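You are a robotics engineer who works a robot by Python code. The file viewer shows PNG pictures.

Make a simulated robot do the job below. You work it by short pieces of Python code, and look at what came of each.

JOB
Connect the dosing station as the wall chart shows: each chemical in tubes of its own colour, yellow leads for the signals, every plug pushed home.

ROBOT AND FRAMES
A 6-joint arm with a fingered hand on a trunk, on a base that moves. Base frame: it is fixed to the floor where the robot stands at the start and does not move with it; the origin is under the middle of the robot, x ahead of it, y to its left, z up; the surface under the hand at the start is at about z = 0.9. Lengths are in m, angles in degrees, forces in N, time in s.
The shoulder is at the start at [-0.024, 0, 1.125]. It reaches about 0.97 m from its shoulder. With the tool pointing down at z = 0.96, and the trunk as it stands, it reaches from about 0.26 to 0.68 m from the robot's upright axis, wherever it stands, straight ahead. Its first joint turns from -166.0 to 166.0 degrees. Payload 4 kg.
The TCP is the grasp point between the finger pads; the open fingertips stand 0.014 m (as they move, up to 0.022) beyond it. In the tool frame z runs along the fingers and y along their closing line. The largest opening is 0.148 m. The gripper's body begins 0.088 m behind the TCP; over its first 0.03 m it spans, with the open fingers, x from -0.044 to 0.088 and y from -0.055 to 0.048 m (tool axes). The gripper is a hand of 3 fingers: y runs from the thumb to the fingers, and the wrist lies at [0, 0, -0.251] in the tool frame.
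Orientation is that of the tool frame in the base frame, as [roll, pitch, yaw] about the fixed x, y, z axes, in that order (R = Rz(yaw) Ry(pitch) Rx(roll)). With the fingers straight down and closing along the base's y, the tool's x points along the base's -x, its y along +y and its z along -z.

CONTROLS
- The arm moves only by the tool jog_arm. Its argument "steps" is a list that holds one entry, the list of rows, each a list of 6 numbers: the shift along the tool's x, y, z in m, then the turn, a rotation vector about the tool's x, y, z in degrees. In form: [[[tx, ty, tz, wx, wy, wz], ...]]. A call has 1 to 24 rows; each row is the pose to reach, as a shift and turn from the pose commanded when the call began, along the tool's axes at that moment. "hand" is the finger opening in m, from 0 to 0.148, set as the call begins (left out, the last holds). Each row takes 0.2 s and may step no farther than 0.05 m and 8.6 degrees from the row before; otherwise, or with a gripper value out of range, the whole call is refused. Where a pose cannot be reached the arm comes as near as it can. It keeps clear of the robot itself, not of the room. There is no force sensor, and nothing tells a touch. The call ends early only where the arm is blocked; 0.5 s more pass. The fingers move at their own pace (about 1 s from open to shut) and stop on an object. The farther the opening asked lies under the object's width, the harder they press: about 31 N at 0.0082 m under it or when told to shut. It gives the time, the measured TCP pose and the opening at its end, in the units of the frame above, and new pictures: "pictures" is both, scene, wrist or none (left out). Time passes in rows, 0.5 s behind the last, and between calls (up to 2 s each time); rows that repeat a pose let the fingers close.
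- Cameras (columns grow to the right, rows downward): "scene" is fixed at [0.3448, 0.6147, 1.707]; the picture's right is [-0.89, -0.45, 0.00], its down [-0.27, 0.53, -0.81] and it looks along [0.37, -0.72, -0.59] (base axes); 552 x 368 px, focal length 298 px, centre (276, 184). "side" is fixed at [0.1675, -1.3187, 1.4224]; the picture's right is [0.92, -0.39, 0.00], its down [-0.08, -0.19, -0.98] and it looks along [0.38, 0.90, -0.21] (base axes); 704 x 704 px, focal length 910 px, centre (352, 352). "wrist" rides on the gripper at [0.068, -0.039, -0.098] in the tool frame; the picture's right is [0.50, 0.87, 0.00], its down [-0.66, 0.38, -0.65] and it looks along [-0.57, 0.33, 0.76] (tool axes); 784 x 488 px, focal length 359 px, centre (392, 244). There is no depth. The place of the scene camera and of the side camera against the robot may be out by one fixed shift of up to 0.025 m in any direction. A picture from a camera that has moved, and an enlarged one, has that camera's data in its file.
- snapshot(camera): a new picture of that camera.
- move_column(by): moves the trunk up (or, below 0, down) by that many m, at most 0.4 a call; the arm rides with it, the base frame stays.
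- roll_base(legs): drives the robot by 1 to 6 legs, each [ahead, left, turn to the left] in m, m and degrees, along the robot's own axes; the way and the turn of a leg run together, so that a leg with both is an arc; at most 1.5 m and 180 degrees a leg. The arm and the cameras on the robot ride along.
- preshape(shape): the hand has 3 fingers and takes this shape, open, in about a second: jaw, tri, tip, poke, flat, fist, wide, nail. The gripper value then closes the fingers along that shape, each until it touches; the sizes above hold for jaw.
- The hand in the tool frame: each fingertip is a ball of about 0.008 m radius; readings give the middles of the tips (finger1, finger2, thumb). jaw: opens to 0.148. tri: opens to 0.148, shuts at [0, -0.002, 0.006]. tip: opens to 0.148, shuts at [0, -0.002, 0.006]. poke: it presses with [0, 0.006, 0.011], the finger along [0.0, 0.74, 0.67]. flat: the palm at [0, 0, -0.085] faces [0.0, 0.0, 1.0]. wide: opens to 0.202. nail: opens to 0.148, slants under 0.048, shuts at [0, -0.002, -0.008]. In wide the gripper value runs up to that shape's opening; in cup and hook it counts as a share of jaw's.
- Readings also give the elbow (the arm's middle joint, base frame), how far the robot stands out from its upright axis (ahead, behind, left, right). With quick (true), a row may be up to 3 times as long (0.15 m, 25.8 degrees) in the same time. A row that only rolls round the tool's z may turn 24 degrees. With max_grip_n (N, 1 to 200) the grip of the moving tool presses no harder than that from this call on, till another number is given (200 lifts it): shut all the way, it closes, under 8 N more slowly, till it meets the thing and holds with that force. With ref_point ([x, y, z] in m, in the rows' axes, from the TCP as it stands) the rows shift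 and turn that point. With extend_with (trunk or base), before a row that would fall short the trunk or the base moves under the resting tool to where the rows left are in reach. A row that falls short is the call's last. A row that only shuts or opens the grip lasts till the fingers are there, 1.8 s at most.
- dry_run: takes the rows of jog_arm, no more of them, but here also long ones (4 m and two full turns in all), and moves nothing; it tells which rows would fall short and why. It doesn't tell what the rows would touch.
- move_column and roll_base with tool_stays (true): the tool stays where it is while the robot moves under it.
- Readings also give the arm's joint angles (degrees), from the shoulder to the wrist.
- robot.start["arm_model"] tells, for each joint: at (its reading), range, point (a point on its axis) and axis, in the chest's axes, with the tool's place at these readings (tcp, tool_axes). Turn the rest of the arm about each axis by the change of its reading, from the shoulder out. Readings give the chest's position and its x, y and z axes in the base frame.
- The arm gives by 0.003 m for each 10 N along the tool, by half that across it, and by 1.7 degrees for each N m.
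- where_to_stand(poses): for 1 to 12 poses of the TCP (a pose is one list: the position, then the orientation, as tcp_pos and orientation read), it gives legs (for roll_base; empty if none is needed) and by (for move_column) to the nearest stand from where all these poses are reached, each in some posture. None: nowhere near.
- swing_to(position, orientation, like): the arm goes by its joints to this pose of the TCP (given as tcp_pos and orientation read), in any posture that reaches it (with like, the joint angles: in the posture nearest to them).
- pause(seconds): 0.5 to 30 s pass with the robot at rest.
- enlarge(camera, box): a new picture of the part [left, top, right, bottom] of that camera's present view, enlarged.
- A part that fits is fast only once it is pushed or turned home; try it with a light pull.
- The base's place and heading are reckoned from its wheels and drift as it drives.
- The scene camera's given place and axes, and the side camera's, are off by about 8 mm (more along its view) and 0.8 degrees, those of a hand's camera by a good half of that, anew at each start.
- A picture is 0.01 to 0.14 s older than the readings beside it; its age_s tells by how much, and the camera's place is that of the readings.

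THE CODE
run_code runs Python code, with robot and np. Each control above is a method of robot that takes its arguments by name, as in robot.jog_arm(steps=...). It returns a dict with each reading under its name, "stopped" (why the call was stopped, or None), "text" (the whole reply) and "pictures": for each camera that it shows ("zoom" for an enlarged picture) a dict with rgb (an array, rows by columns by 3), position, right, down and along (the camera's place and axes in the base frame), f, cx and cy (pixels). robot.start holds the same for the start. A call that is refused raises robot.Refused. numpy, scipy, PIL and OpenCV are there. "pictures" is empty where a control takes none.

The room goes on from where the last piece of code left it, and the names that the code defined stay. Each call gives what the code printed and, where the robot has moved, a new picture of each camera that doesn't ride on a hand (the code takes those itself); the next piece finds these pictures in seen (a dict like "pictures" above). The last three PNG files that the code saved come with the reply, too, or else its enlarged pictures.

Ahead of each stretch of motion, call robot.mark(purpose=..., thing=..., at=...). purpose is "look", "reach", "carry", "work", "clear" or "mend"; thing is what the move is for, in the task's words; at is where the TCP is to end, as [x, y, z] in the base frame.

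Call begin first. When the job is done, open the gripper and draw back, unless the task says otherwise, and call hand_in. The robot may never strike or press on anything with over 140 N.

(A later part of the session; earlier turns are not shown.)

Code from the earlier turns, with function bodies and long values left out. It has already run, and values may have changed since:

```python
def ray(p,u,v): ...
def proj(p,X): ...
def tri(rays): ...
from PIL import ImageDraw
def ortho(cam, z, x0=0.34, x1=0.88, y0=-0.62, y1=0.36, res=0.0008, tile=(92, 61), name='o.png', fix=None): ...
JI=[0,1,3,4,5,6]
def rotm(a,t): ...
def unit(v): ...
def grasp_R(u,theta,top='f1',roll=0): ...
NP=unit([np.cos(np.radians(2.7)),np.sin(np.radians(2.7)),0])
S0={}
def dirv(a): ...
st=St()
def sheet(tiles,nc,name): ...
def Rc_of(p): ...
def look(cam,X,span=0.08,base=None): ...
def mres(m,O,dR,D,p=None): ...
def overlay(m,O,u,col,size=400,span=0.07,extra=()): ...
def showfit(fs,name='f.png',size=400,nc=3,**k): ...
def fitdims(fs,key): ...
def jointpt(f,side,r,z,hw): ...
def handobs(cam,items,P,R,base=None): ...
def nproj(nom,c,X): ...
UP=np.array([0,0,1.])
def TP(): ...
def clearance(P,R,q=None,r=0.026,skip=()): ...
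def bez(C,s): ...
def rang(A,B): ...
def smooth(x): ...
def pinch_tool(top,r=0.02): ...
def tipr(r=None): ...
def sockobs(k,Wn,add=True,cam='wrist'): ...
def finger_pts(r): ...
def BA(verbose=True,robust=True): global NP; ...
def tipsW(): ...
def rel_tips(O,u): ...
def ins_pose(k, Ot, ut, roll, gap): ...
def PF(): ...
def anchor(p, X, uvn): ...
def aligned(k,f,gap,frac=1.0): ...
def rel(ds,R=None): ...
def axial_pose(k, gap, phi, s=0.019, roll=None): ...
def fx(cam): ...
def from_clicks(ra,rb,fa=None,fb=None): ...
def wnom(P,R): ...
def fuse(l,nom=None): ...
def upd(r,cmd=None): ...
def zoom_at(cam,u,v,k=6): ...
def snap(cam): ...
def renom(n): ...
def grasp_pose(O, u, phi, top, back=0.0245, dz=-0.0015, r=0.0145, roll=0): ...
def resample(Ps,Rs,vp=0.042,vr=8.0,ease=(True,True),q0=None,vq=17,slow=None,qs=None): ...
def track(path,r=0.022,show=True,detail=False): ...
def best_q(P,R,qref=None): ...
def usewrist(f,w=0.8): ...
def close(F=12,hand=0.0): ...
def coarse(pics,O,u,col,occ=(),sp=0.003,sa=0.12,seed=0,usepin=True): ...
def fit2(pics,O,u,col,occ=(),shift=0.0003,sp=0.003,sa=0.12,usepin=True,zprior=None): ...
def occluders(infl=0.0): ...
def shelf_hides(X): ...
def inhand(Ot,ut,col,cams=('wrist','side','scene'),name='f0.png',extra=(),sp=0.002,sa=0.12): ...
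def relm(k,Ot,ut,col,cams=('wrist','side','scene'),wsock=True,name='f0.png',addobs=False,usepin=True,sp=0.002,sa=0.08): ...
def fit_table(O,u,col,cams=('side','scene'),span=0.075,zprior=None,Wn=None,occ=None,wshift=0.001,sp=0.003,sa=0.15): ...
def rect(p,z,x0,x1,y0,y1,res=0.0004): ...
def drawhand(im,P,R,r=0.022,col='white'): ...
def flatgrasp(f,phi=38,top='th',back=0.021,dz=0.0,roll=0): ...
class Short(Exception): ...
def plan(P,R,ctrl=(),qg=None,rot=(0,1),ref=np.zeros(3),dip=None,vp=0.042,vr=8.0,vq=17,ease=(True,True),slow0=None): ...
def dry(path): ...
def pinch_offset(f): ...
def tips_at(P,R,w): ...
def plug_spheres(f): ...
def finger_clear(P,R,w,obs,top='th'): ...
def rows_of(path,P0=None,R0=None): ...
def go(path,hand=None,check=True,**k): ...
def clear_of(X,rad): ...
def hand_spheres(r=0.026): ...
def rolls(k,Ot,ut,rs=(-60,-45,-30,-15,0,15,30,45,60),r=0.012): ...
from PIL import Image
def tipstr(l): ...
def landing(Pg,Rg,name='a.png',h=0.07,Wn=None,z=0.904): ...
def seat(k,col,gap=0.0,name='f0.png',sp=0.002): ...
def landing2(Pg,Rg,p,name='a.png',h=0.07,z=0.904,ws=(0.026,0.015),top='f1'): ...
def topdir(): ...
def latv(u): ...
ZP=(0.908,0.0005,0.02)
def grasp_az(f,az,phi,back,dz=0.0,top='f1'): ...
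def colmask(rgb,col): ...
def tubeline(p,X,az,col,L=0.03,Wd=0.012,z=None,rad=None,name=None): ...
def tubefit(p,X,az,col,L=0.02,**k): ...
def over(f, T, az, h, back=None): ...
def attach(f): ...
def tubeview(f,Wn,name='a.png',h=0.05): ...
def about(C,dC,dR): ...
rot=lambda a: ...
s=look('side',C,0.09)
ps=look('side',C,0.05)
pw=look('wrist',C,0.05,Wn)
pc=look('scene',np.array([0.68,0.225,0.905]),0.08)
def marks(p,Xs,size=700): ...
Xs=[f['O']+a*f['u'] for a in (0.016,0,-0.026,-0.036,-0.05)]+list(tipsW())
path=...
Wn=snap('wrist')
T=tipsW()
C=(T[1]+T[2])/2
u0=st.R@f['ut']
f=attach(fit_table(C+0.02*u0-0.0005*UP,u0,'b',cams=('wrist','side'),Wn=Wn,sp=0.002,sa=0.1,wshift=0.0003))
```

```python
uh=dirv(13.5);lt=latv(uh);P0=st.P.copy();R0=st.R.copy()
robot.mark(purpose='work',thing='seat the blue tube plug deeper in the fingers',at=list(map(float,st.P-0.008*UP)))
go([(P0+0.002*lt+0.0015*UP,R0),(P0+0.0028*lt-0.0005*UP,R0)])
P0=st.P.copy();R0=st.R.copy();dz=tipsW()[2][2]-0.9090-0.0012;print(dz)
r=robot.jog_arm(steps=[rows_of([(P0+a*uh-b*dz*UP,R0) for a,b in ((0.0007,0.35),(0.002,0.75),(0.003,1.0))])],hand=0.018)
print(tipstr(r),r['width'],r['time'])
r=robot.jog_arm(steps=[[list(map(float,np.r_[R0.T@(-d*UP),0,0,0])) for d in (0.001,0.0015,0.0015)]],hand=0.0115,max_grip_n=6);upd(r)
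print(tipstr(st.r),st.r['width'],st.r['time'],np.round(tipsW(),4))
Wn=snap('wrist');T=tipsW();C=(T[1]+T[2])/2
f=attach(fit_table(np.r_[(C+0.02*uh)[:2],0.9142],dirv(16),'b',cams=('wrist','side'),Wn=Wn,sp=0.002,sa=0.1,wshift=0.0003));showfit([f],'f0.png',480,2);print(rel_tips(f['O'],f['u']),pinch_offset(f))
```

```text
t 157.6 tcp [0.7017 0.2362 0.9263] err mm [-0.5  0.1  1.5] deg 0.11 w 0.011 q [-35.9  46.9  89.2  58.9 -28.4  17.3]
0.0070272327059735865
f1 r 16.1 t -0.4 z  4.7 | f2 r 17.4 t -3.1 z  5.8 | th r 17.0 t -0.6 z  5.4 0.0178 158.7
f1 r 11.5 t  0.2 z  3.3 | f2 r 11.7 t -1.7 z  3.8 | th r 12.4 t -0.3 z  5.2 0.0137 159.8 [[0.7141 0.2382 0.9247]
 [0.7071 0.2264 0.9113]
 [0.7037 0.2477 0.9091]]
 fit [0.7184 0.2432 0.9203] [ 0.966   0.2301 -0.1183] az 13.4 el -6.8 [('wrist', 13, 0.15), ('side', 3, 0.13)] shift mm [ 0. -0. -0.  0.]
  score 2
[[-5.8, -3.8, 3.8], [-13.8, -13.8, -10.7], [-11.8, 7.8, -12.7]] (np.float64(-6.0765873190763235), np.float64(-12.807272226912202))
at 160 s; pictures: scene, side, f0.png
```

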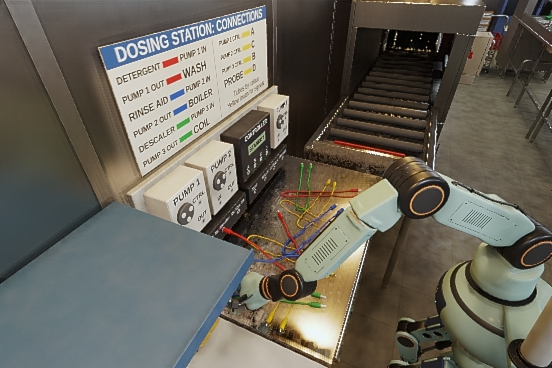

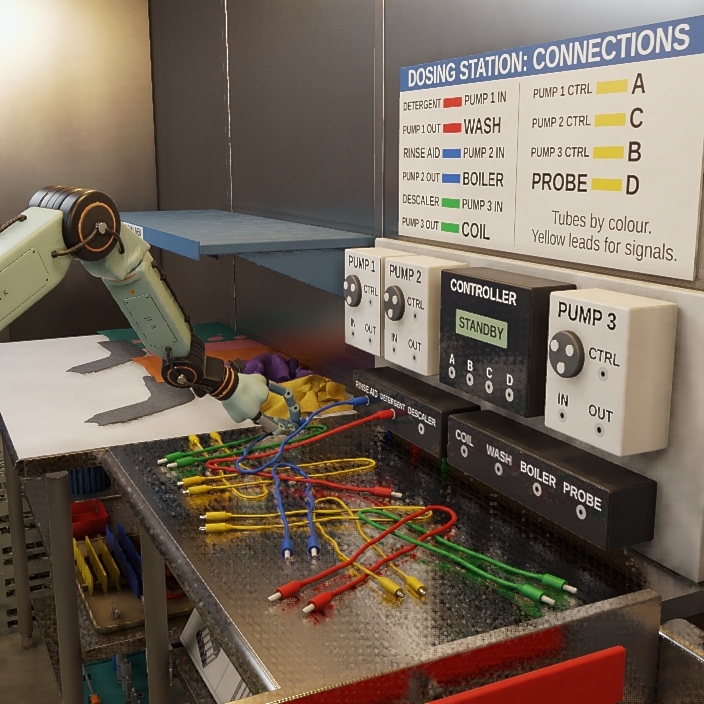

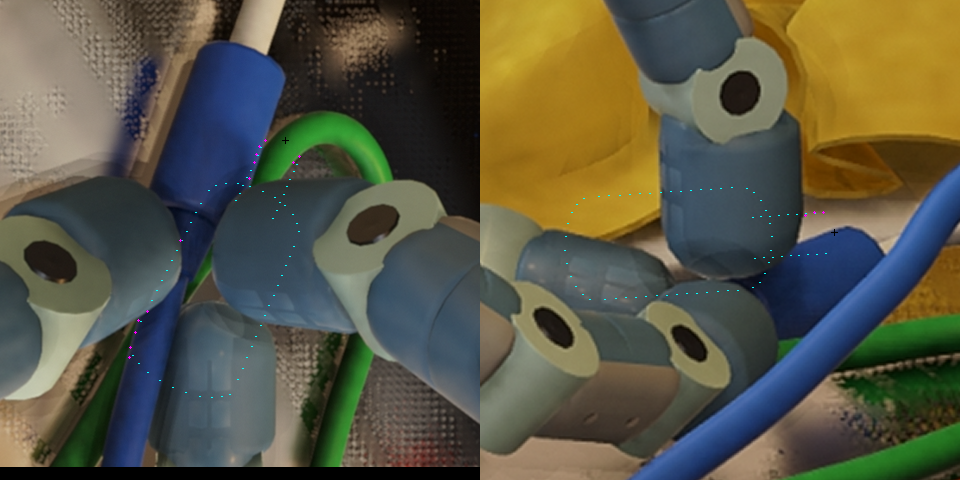

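```python
f=attach(fit_table(np.array([0.74,0.258,0.909]),dirv(33),'b',cams=('wrist','side'),Wn=Wn,sp=0.004,sa=0.15,wshift=0.0003));showfit([f],'f0.png',480,2);print(rel_tips(f['O'],f['u']))
tubeview(f,Wn,'b.png',0.06)
o=ortho('scene',0.905,fix=fx('scene'),name='o.png',y0=-0.3)
```

```text
fit [0.7428 0.258  0.9096] [0.7339 0.6286 0.2574] az 40.6 el 14.9 [('wrist', 44, 0.1), ('side', 26, 0.16)] shift mm [ 0.05 -0.02 -0.05  0.02]
  score 55
[[-29.6, 3.6, 23.6], [-45.7, -0.8, 14.0], [-35.3, 17.5, 8.9]]
at 160 s; pictures: f0.png, b.png, o.png
```

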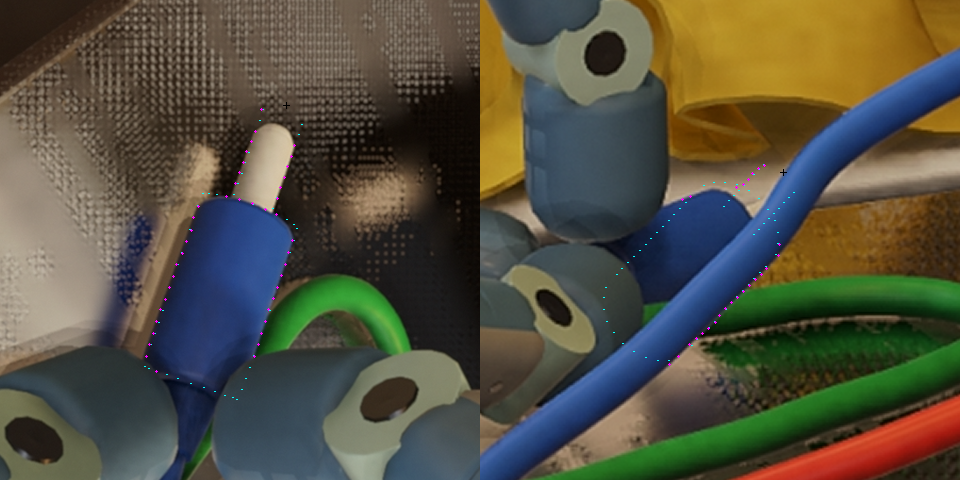

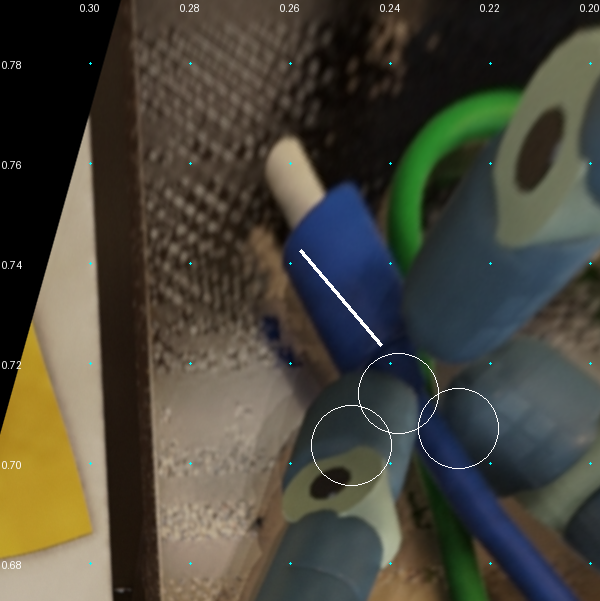

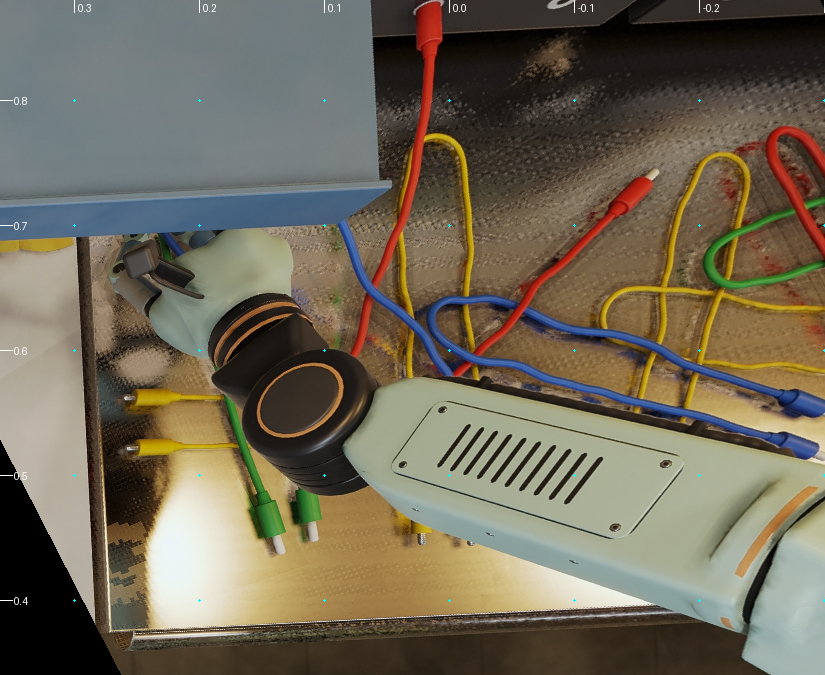

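```python
fb=dict(O=np.array([0.740,0.262,0.908]),u=dirv(39),col='b')
Pg,Rg=flatgrasp(fb,44,'f1',back=0.0185)
Pp=Pg+0.022*UP
robot.mark(purpose='mend',thing='blue tube plug for PUMP 2 IN',at=list(map(float,Pg)))
qg=best_q(Pp,Rg);path=plan(Pp,Rg,ctrl=[st.P+0.028*UP],qg=qg,rot=(0.15,1),slow0=1);qs,bad,worst=track(path,r=0.021)
go(path,hand=0.027,max_grip_n=15);print(tipstr(st.r))
Wn=snap('wrist')
a=rect(Wn,0.906,0.67,0.81,0.18,0.32,0.0002);a.save('a.png')
fb=fit_table(fb['O'],fb['u'],'b',cams=('wrist',),Wn=Wn,zprior=ZP,sp=0.008,sa=0.2,wshift=0.0003)
showfit([fb],'f.png',480,1)
```

```text
rows 9 q end [-26.  47.  79.  69.   7. -20.] min|J6| 2 bad [] clear {'table': (0.0034, 'f2tip', 0), 'tubeRINSE': (0.019, 'f2pip', 8)}
 t 162.2 tcp [0.7257 0.2507 0.938 ] err mm [-1.3 -0.8 -0.2] deg 0.14 w 0.027 q [-26.3  46.6  79.2  71.3   7.3 -22.6]
f1 r 21.1 t  0.2 z  6.1 | f2 r 21.2 t -0.5 z  6.1 | th r 21.5 t  0.4 z  6.0
 fit [0.7399 0.2655 0.9081] [0.7335 0.6797 0.0015] az 42.8 el 0.1 [('wrist', 45, 0.05)] shift mm [-0. -0.]
  score 46
at 162 s; pictures: scene, side, a.png, f.png
```

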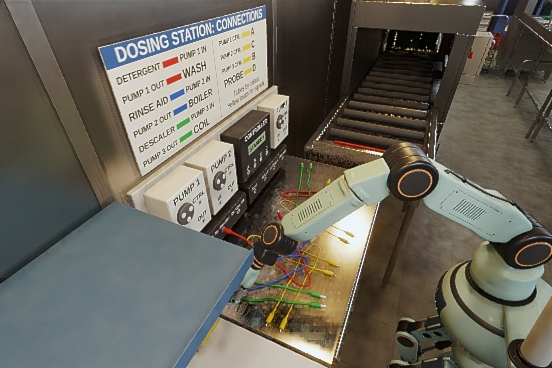

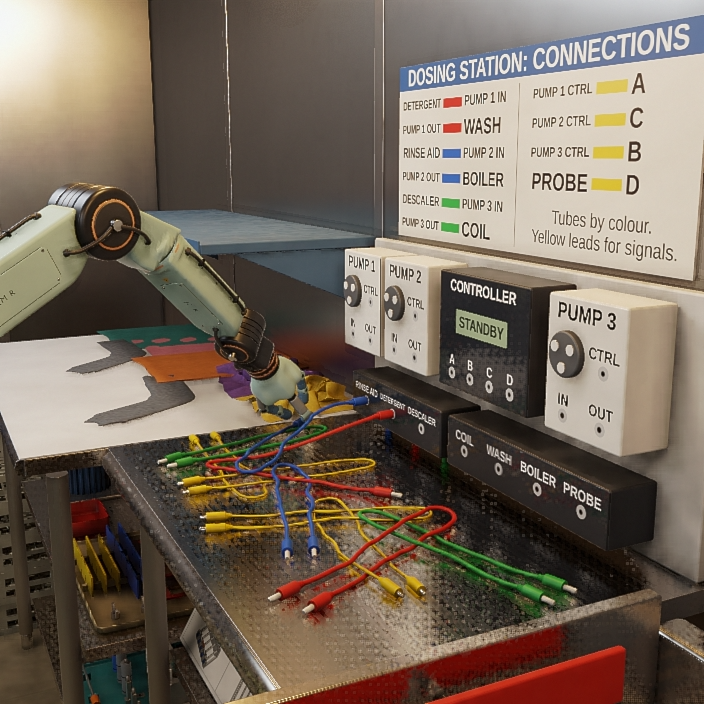

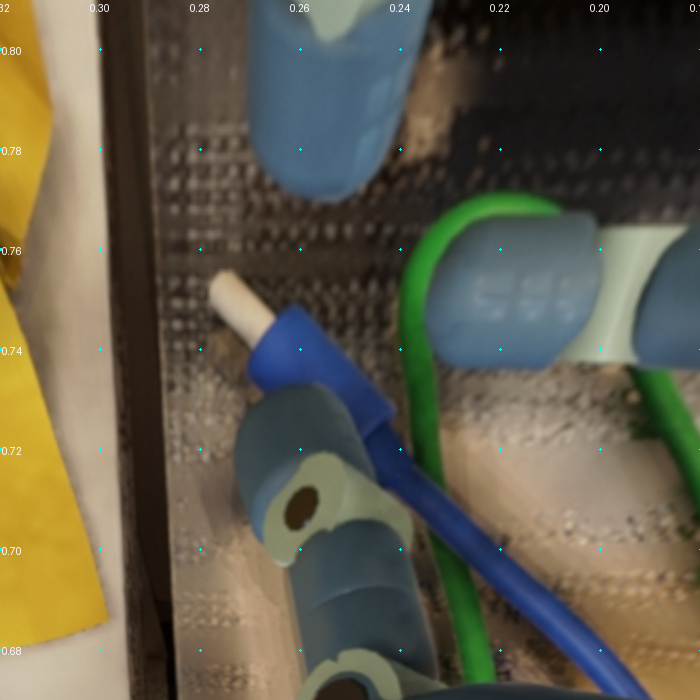

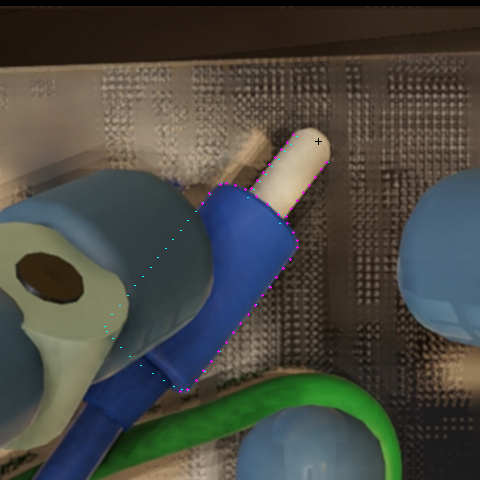

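```python
uh=unit([fb['u'][0],fb['u'][1],0]);lt=latv(uh)
Pg,Rg=flatgrasp(fb,45,'f1',back=0.018)
robot.mark(purpose='reach',thing='blue tube plug for PUMP 2 IN',at=list(map(float,Pg)))
path=[(Pg+1e-3*(a*uh+b*lt+c*UP),Rg) for a,b,c in ((4.5,3.3,13),(5,3.3,6),(5,3.3,2.8),(2.5,2.8,2.3),(0,2,2.3))]
go(path);print(tipstr(st.r),np.round(tipsW(),4))
Wn=snap('wrist')
fb=fit_table(fb['O'],fb['u'],'b',cams=('wrist',),Wn=Wn,zprior=ZP,sp=0.003,sa=0.15,wshift=0.0003);print(rel_tips(fb['O'],fb['u']))
showfit([fb],'f.png',480,1);tubeview(fb,Wn,'b.png',0.06)
```

```text
t 163.6 tcp [0.7289 0.2578 0.9215] err mm [2.1 1.8 3. ] deg 0.48 w 0.0267 q [-25.7  49.6  75.7  67.   10.7 -21. ]
f1 r 21.1 t  0.2 z  6.1 | f2 r 19.1 t -1.7 z  4.8 | th r 20.4 t  0.1 z  4.6 [[0.7431 0.2706 0.9323]
 [0.7389 0.2435 0.9123]
 [0.7141 0.2682 0.9111]]
 fit [0.7401 0.2657 0.9085] [ 0.7393  0.6734 -0.0074] az 42.3 el -0.4 [('wrist', 49, 0.06)] shift mm [-0.03 -0.01]
  score 52
[[5.3, 1.6, 23.8], [-15.9, -15.7, 3.7], [-17.6, 19.4, 2.5]]
at 164 s; pictures: scene, side, f.png, b.png
```

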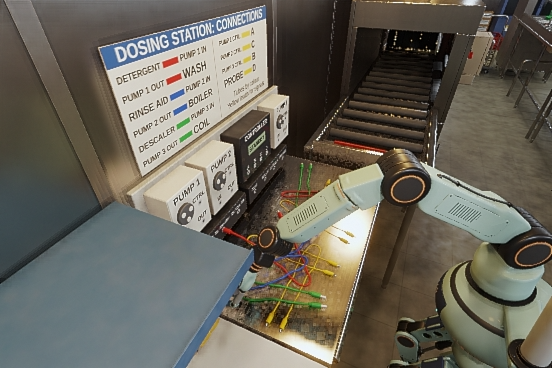

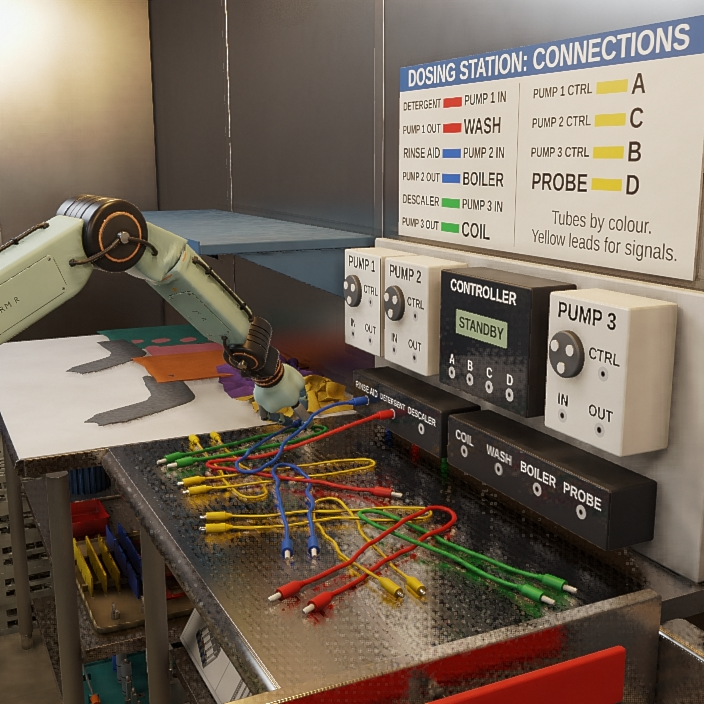

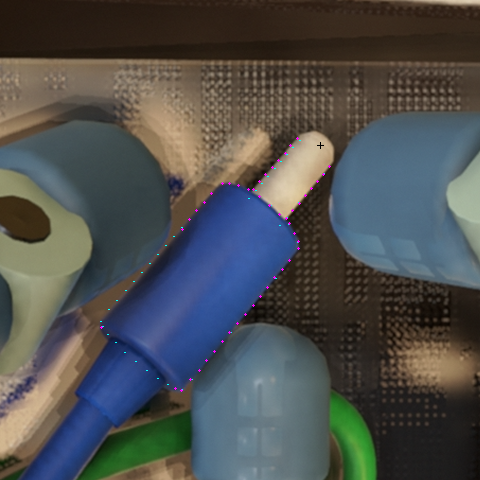

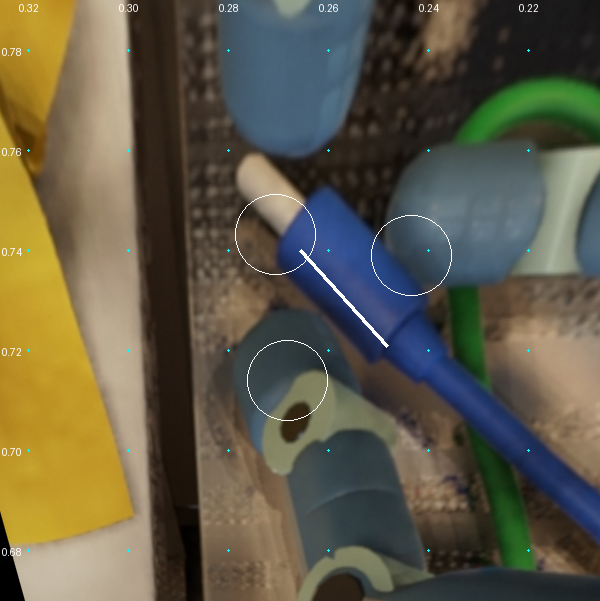

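```python
P0=st.P.copy();R0=st.R.copy()
go([(P0-d*UP-0.0012*uh-0.001*lt,R0) for d in (0.001,0.002,0.003,0.003)],hand=0.0105,max_grip_n=6)
print(tipstr(st.r),np.round(tipsW(),4))
Wn=snap('wrist')
f=attach(fit_table(fb['O'],fb['u'],'b',cams=('wrist',),Wn=Wn,zprior=(0.9085,0.0007,0.03),sp=0.002,sa=0.1,wshift=0.0003));showfit([f],'f0.png',420,1);print(rel_tips(f['O'],f['u']),pinch_offset(f))
T1=np.array([0.715,0.230,0.9036])
P,R=over(f,T1,17,0.006)
robot.mark(purpose='carry',thing='blue tube plug onto the green tube, for a deeper grip',at=list(map(float,P)))
qg=best_q(P,R);path=plan(P,R,ctrl=[st.P+0.022*UP,P+0.008*UP],qg=qg,vp=0.02,rot=(0.1,0.95),ease=(True,False));qs,bad,worst=track(path,r=0.014)
if pinch_offset(f)[0]<4 and not bad:
    go(path);print(tipstr(st.r),np.round(tipsW(),4))
    Wn=snap('wrist');T=tipsW();C=(T[1]+T[2])/2;u0=st.R@f['ut']
    f=attach(fit_table(C+0.018*u0-0.003*UP,u0,'b',cams=('wrist',),Wn=Wn,zprior=(C[2]-0.003,0.001,0.06),sp=0.002,sa=0.1,wshift=0.0003));showfit([f],'f1.png',480,1);print(rel_tips(f['O'],f['u']),pinch_offset(f))
    tubeview(f,Wn,'b.png',0.06)
```

```text
t 164.8 tcp [0.7272 0.2548 0.9179] err mm [-1.5 -1.4 -0.6] deg 0.04 w 0.0137 q [-25.5  49.6  76.3  69.7  10.6 -23.9]
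f1 r 10.8 t -0.0 z  3.8 | f2 r 13.7 t -3.6 z  5.1 | th r 12.9 t -0.5 z  4.5 [[0.7348 0.2618 0.923 ]
 [0.7372 0.2454 0.9117]
 [0.7186 0.2618 0.9099]]
 fit [0.7393 0.2661 0.9086] [ 0.6666  0.7454 -0.0057] az 48.2 el -0.3 [('wrist', 19, 0.08)] shift mm [-0. -0.]
  score 21
[[-6.3, 0.5, 14.4], [-16.8, -12.2, 3.0], [-17.0, 12.6, 1.2]] (np.float64(2.104935814875411), np.float64(-16.94234442930565))
 rows 6 q end [-33.  47.  82.  94. -18. -21.] min|J6| 2 bad [] clear {'table': (0.0062, 'f2tip', 0), 'tubeRINSE': (0.0202, 'f2pip', 0)}
 t 166.5 tcp [0.7151 0.232  0.9261] err mm [ 0.1  0.5 -3.3] deg 0.33 w 0.0125 q [-33.3  46.6  82.1  92.5 -18.1 -20.2]
f1 r  8.2 t  0.7 z  3.7 | f2 r 13.2 t -2.4 z  6.0 | th r 14.0 t -0.2 z  6.3 [[0.7235 0.2331 0.9293]
 [0.7187 0.2199 0.9187]
 [0.7121 0.2437 0.9165]]
 fit [0.7317 0.2357 0.9154] [ 0.9497  0.3108 -0.0376] az 18.1 el -2.2 [('wrist', 19, 0.15)] shift mm [-0.01 -0.  ]
  score 19
[[-9.1, 0.1, 13.6], [-17.3, -11.0, 2.7], [-16.2, 13.7, 0.6]] (np.float64(1.6248555760489798), np.float64(-16.760786708208425))
at 166 s; pictures: scene, side, f0.png, f1.png, b.png
```

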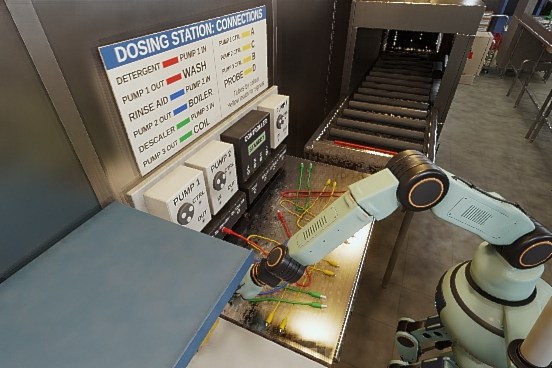

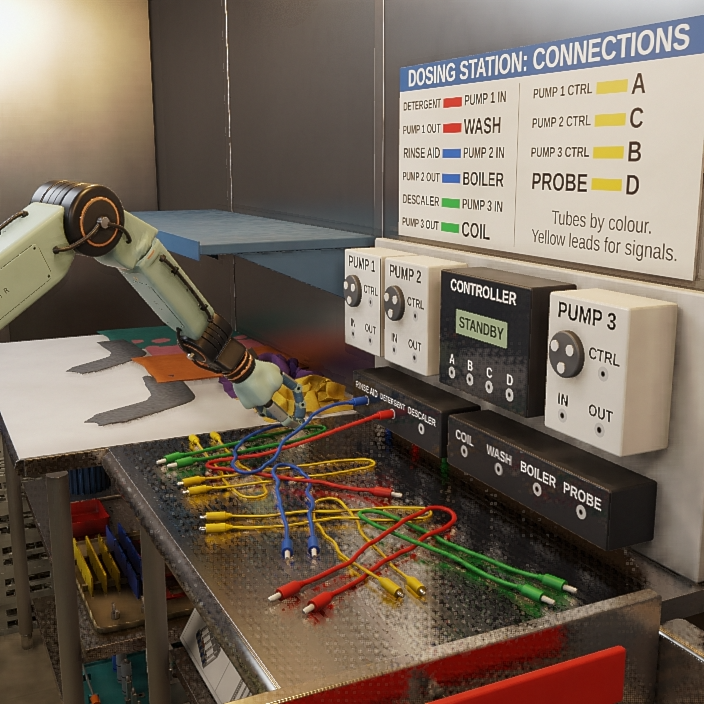

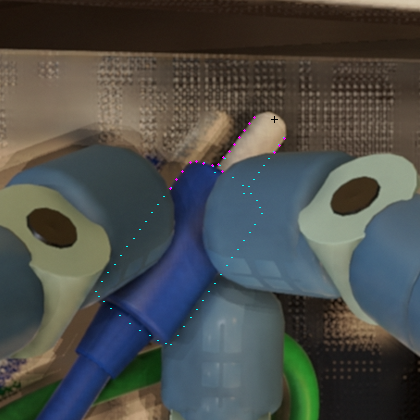

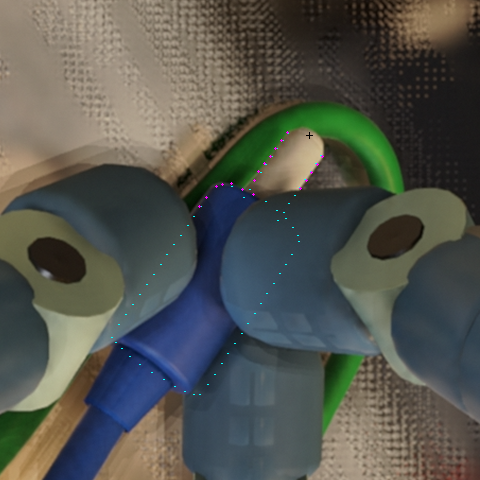

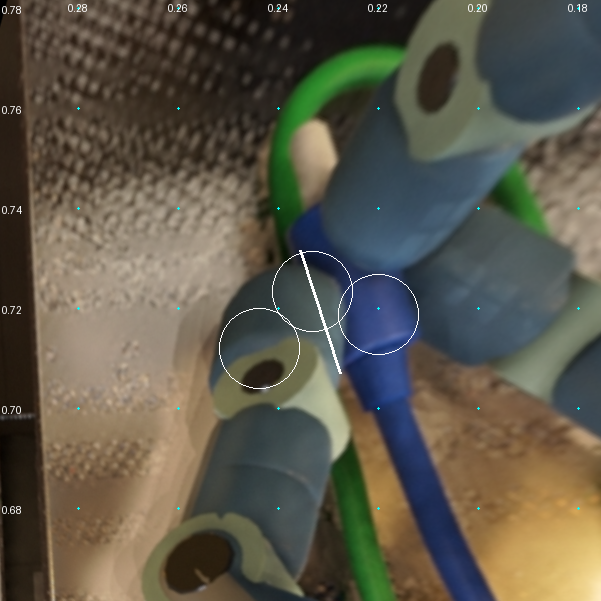

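```python
uh=dirv(17);lt=latv(uh);T=tipsW();C=(T[1]+T[2])/2
rot=lambda a:rotm(lt,-np.radians(a))
robot.mark(purpose='work',thing='seat the blue tube plug deeper in the fingers',at=list(map(float,st.P-0.008*UP)))
path=[about(C,1e-3*(l_*lt+z*UP),rot(r_)) for l_,z,r_ in ((2.3,-0.3,0),(2.3,-2.8,2.5),(2.3,-5.7,5.5),(2.3,-8.2,8))]
Rl=path[-1][1]
r=robot.jog_arm(steps=[rows_of(path)],hand=0.0145,max_grip_n=2)
print(tipstr(r),r['width'],r['time'],r['tcp_pos'])
r=robot.jog_arm(steps=[[list(map(float,np.r_[Rl.T@(-d*UP),0,0,0])) for d in (0.0007,0.001)]],hand=0.0105,max_grip_n=6);upd(r)
print(tipstr(st.r),st.r['width'],st.r['time'],np.round(tipsW(),4))
Wn=snap('wrist');T=tipsW();C=(T[1]+T[2])/2
f=attach(fit_table(np.r_[(C+0.019*uh)[:2],0.9138],dirv(19),'b',cams=('wrist',),Wn=Wn,zprior=(0.9138,0.002,0.08),sp=0.002,sa=0.1,wshift=0.0003));showfit([f],'f0.png',480,1);print(rel_tips(f['O'],f['u']),pinch_offset(f))
Xs=[f['O']+a*f['u'] for a in (0.016,0,-0.026,-0.036,-0.05)]+list(tipsW())
sheet([marks(look('side',C,0.05),Xs),marks(look('wrist',C,0.06,Wn),Xs)],2,'a.png')
```

```text
f1 r 10.7 t  0.7 z  4.1 | f2 r 15.2 t -4.5 z  5.5 | th r 14.3 t -0.2 z  6.5 0.0146 167.8 [0.7142, 0.2336, 0.9202]
f1 r  9.8 t  0.5 z  3.6 | f2 r 14.0 t -3.5 z  6.0 | th r 14.5 t -0.3 z  6.2 0.013 168.6 [[0.7222 0.2346 0.9243]
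 [0.7187 0.2204 0.9117]
 [0.7115 0.2457 0.9091]]
 fit [0.7312 0.2377 0.9132] [ 0.9706  0.2399 -0.0205] az 13.9 el -1.2 [('wrist', 20, 0.04)] shift mm [0. 0.]
  score 21
[[-9.6, -0.8, 10.9], [-16.2, -13.8, -1.8], [-17.1, 12.6, -4.5]] (np.float64(-3.109243967887845), np.float64(-16.66002308699853))
at 169 s; pictures: scene, side, f0.png, a.png
```

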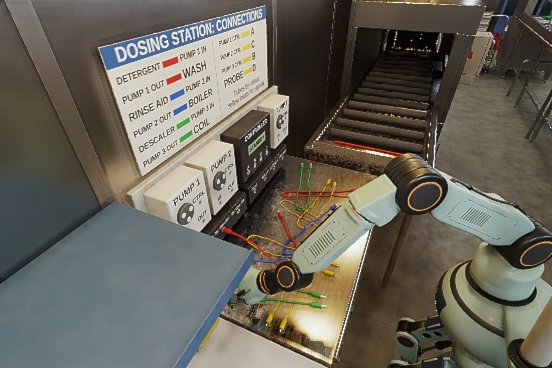

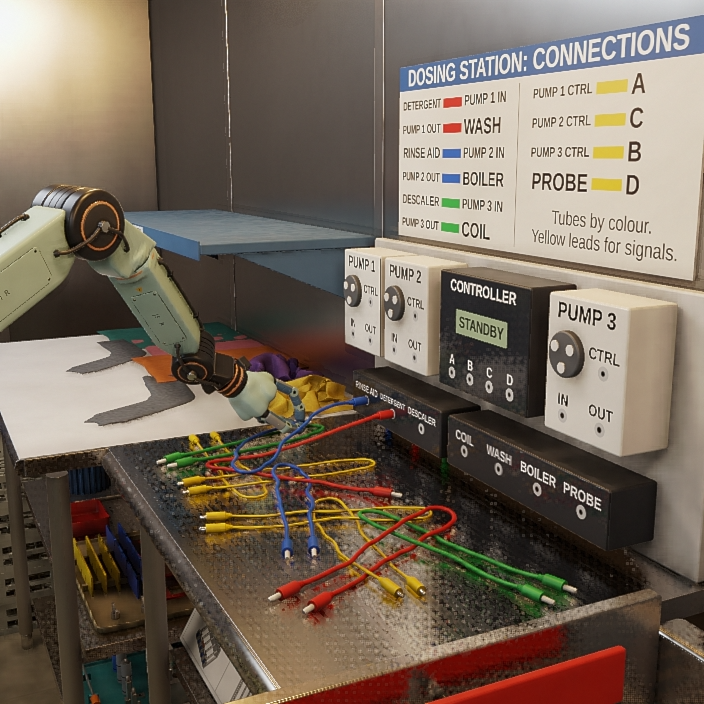

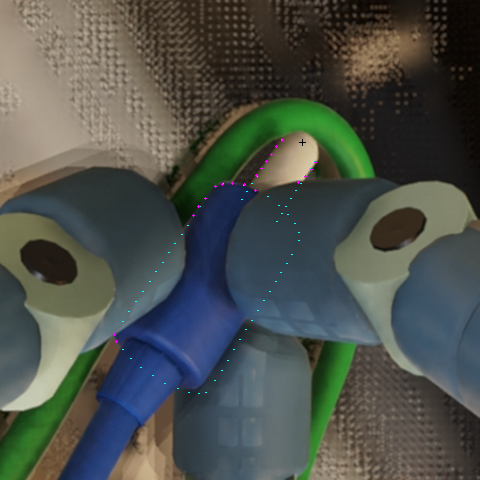

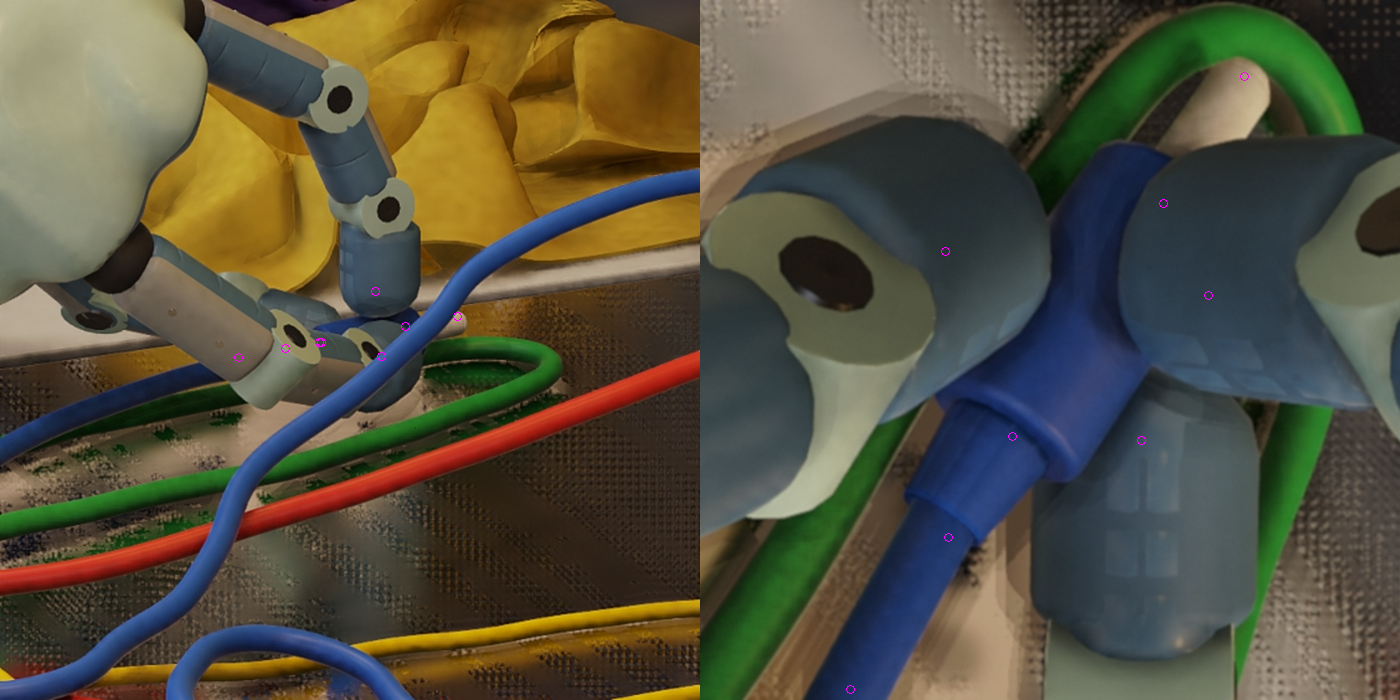

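```python
f['O']=f['O']+np.array([0.0005,-0.0008,-0.0015]);attach(f)
k='P2I';st.target=k
P,R=ins_pose(k,f['Ot'],f['ut'],-50,0.028);qg=best_q(P,R)
robot.mark(purpose='carry',thing='blue tube plug to PUMP 2 IN',at=list(map(float,P)))
path=plan(P,R,ctrl=[st.P+0.07*UP,P-0.04*NP],qg=qg,slow0=0.5);qs,bad,worst=track(path,r=0.014)
if not bad:
    go(path,max_grip_n=4);print(tipstr(st.r))
    f=relm(k,f['Ot'],f['ut'],'b',sp=0.003,sa=0.2);print(pinch_offset(f))
```

```text
rows 11 q end [ -6.  32.  93. 127.  29. -22.] min|J6| 0 bad [] clear {'table': (0.0062, 'f2tip', 0), 'headP2I': (0.0239, 'f1dip', 10), 'panel': (0.024, 'f1tip', 10)}
 t 171.0 tcp [0.7876 0.0528 1.0839] err mm [ 0.4  1.2 -1.3] deg 0.32 w 0.0119 q [ -6.3  32.7  92.8 126.2  29.3 -21.7]
f1 r  8.9 t  0.3 z  3.6 | f2 r 14.0 t -3.5 z  6.0 | th r 15.2 t -0.3 z  6.3
 sock P2I off mm [0.91 0.46]
 fit [0.8073 0.0614 1.0798] [ 0.9871 -0.0341  0.1565] az -2.0 el 9.0 [('wrist', 25, 0.06), ('side', 15, 0.05), ('scene', 34, 0.21)] shift mm [-0.01  0.01  0.02 -0.02  0.    0.03]
 front face rel mm [-26.01   4.18  -0.56] pin tip [-10.27   2.85   1.94] yaw -4.8 pitch 9.0 phi 45.6 tips [[-9.7, -13.0, 8.3], [-18.7, -12.1, -8.3], [-18.2, 6.6, 11.3]] score 72
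(np.float64(3.1309205280674948), np.float64(-18.436083285966713))
at 172 s; pictures: scene, side, f0.png
```

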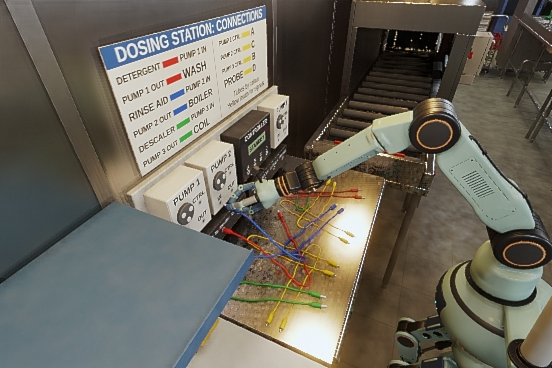

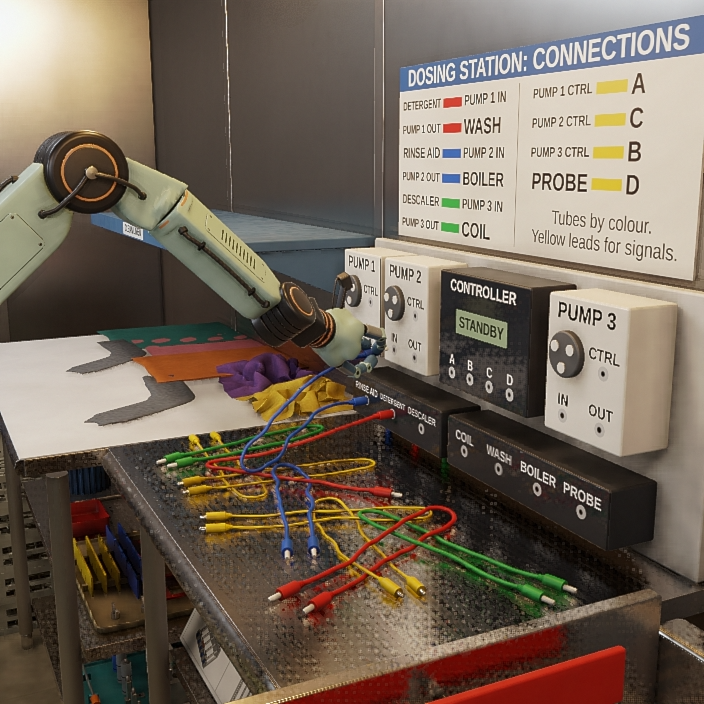

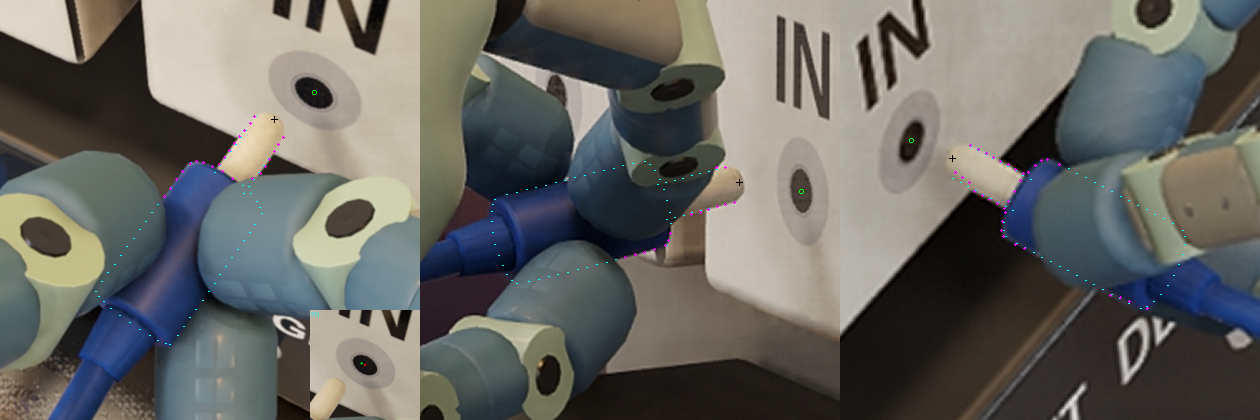

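```python
robot.mark(purpose='work',thing='blue tube plug into PUMP 2 IN',at=list(map(float,S0[k]-0.02*NP)))
path=[aligned(k,f,0.023,0.6)]+[aligned(k,f,g) for g in (0.020,0.017,0.014,0.010,0.0062)]
path[0]=(0.45*st.P+0.55*path[1][0],path[0][1])
st.planq=None;track(path,r=0.014)
go(path);print(tipstr(st.r))
f=relm(k,f['Ot'],f['ut'],'b',wsock=False,usepin=False,sp=0.003,sa=0.12);print(pinch_offset(f))
```

```text
rows 6 q end [-4. 36. 79. 86. 30. 19.] min|J6| 28 bad [] clear {'panel': (0.0011, 'f1tip', 5), 'headP2I': (0.0174, 'f1dip', 4)}
 t 173.4 tcp [0.8092 0.047  1.0868] err mm [-0.1 -1.1 -0.7] deg 0.13 w 0.0087 q [-3.9 36.4 79.3 86.7 29.8 18.9]
f1 r 13.7 t  0.1 z  5.8 | f2 r 13.2 t -0.3 z  5.8 | th r 12.8 t -0.3 z  6.3
 fit [0.8273 0.0572 1.0797] [0.9988 0.0487 0.0038] az 2.8 el 0.2 [('wrist', 0, None), ('side', 0, None), ('scene', 0, None)] shift mm [0. 0. 0. 0. 0. 0.]
 front face rel mm [-6.24 -1.04 -0.67] pin tip [ 9.76 -1.06 -0.61] yaw -0.1 pitch 0.2 phi 45.7 tips [[-4.9, -14.7, 9.2], [-20.3, -9.6, -7.2], [-17.7, 4.6, 10.2]] score -0
(np.float64(2.914031335582808), np.float64(-19.000560726299284))
at 173 s; pictures: scene, side, f0.png
```

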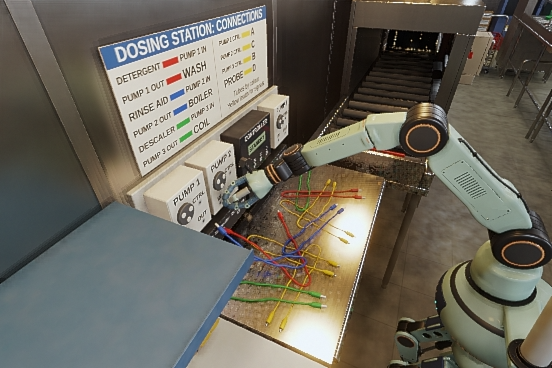

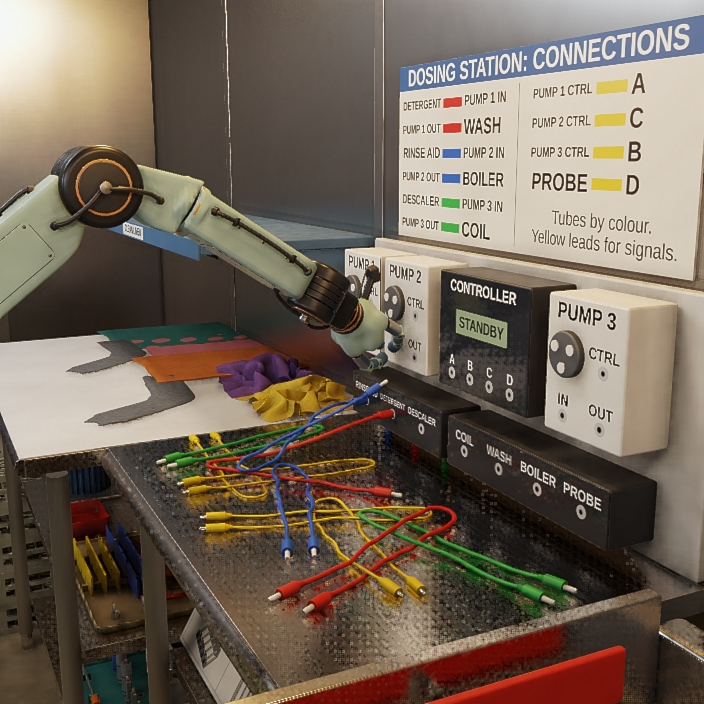

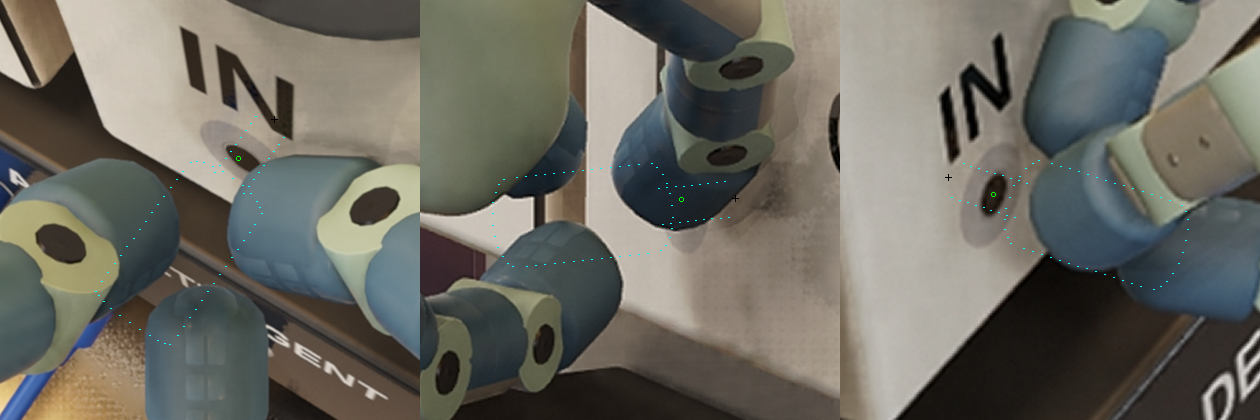

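```python
Wn=snap('wrist')
ps=look('side',np.array([0.81,0.10,1.0]),0.14);pc=look('scene',np.array([0.81,0.10,1.0]),0.14)
sheet([Image.fromarray(ps['rgb']).resize((700,700)),marks(pc,[])],2,'a.png');Image.fromarray(Wn['rgb']).save('w.png')
```

```text
at 173 s; pictures: a.png, w.png
```

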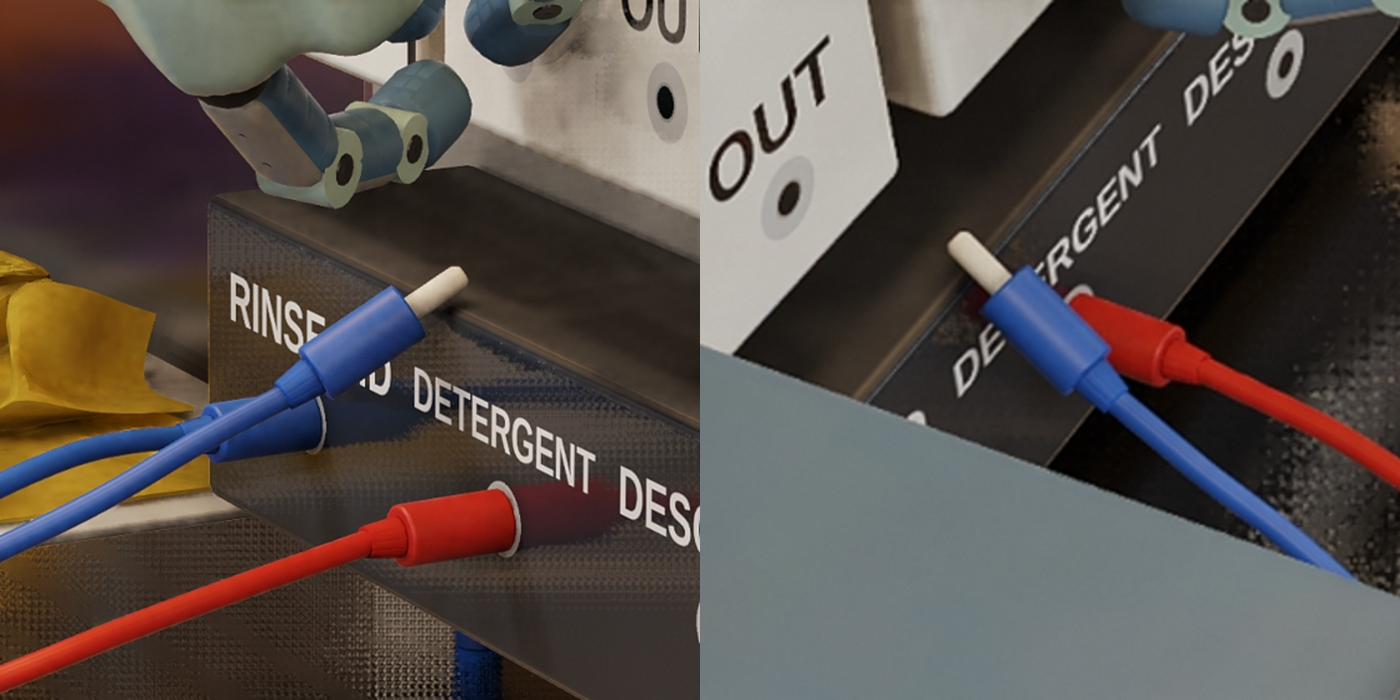

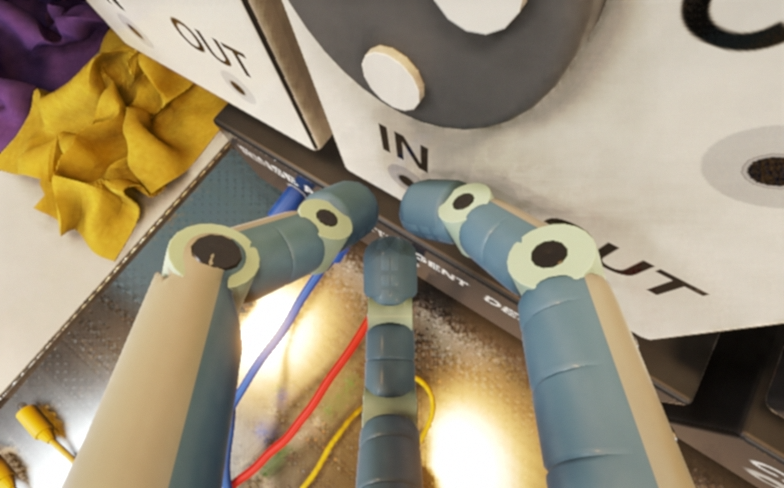

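```python
ks=ps['rgb'].shape[0]/700
def unmark(p,x,y,size=700):
    H,W=p['rgb'].shape[:2];k=size/H;w=int(W*k);return (x+(w-size)//2)/k,y/k
A,e=tri([ray(ps,405*ks,307*ks),ray(pc,*unmark(pc,305,292))]);B,e2=tri([ray(ps,316*ks,372*ks),ray(pc,*unmark(pc,388,372))]);print(A,B,e,e2)
fb=fit_table(A,unit(A-B),'b',cams=('side','scene'));showfit([fb],'f.png',480,2)
def cage_pose(f,phi,roll=0,s=0.018,top='f1'):
    R=grasp_R(f['u'],90-phi,top,roll);return f['O']-s*f['u']-R@np.array([0,0,0.0045]),R
st.target=None
for phi in (28,35):
  for roll in (-30,0,30):
    Pg,Rg=cage_pose(fb,phi,roll);q=best_q(Pg,Rg);print(phi,roll,np.round(Rg[:,2],2),None if q is None else np.round(q[JI]),clearance(Pg,Rg,q,r=0.022))
```

```text
[0.8231 0.0963 1.0098] [0.8009 0.098  0.9959] [np.float64(0.0004578253669900027), np.float64(0.00045782536698981075)] [np.float64(0.0002891171332284431), np.float64(0.00028911713322846063)]
 fit [0.8236 0.0952 1.0092] [ 0.8531 -0.0938  0.5133] az -6.3 el 30.9 [('side', 61, 0.07), ('scene', 61, 0.11)] shift mm [-0.02  0.02 -0.06 -0.07]
  score 105
28 -30 [ 0.94 -0.34  0.1 ] [-30.  63.  71.  52. -74.   2.] {'table': (0.0153, 'wrist'), 'panel': (0.0058, 'thtip'), 'plugDET': (0.0182, 'f2dip'), 'tubeDET': (0.0205, 'f2dip'), 'plugRINSE': (0.0104, 'thpip'), 'tubeRINSE': (0.0024, 'thprox')}
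28 0 [ 0.99 -0.11  0.05] [-26.  57.  84.  35. -67.  39.] {'table': (0.0291, 'wrist'), 'panel': (0.0087, 'thtip'), 'plugDET': (0.0019, 'f2dip'), 'tubeDET': (0.0034, 'f2pip'), 'plugRINSE': (0.0096, 'thpip'), 'tubeRINSE': (0.0014, 'thpip')}
28 30 [0.99 0.13 0.1 ] [-20.  56.  89.  13. -69.  77.] {'table': (0.0153, 'wrist'), 'panel': (0.0094, 'f2tip'), 'plugDET': (-0.0034, 'f2dip'), 'tubeDET': (-0.0044, 'f2pip'), 'plugRINSE': (0.0268, 'thdip'), 'tubeRINSE': (0.0226, 'thpip')}
35 -30 [ 0.92 -0.39 -0.01] [-31.  61.  70.  60. -69.  -3.] {'panel': (0.0071, 'thtip'), 'plugDET': (0.0188, 'f2tip'), 'tubeDET': (0.023, 'f2dip'), 'plugRINSE': (0.0069, 'thpip'), 'tubeRINSE': (0.0013, 'thprox')}
35 0 [ 0.99 -0.11 -0.07] [-26.  53.  86.  38. -59.  36.] {'panel': (0.0101, 'thtip'), 'plugDET': (0.0047, 'f2dip'), 'tubeDET': (0.0076, 'f2dip'), 'plugRINSE': (0.0138, 'thpip'), 'tubeRINSE': (0.0059, 'thpip')}
35 30 [ 0.98  0.18 -0.01] [-19.  52.  92.  10. -61.  78.] {'panel': (0.0108, 'f2tip'), 'plugDET': (-0.0038, 'f2dip'), 'tubeDET': (-0.0063, 'f2pip'), 'plugRINSE': (0.0292, 'thdip'), 'tubeRINSE': (0.0292, 'thpip')}
at 173 s; pictures: f.png
```

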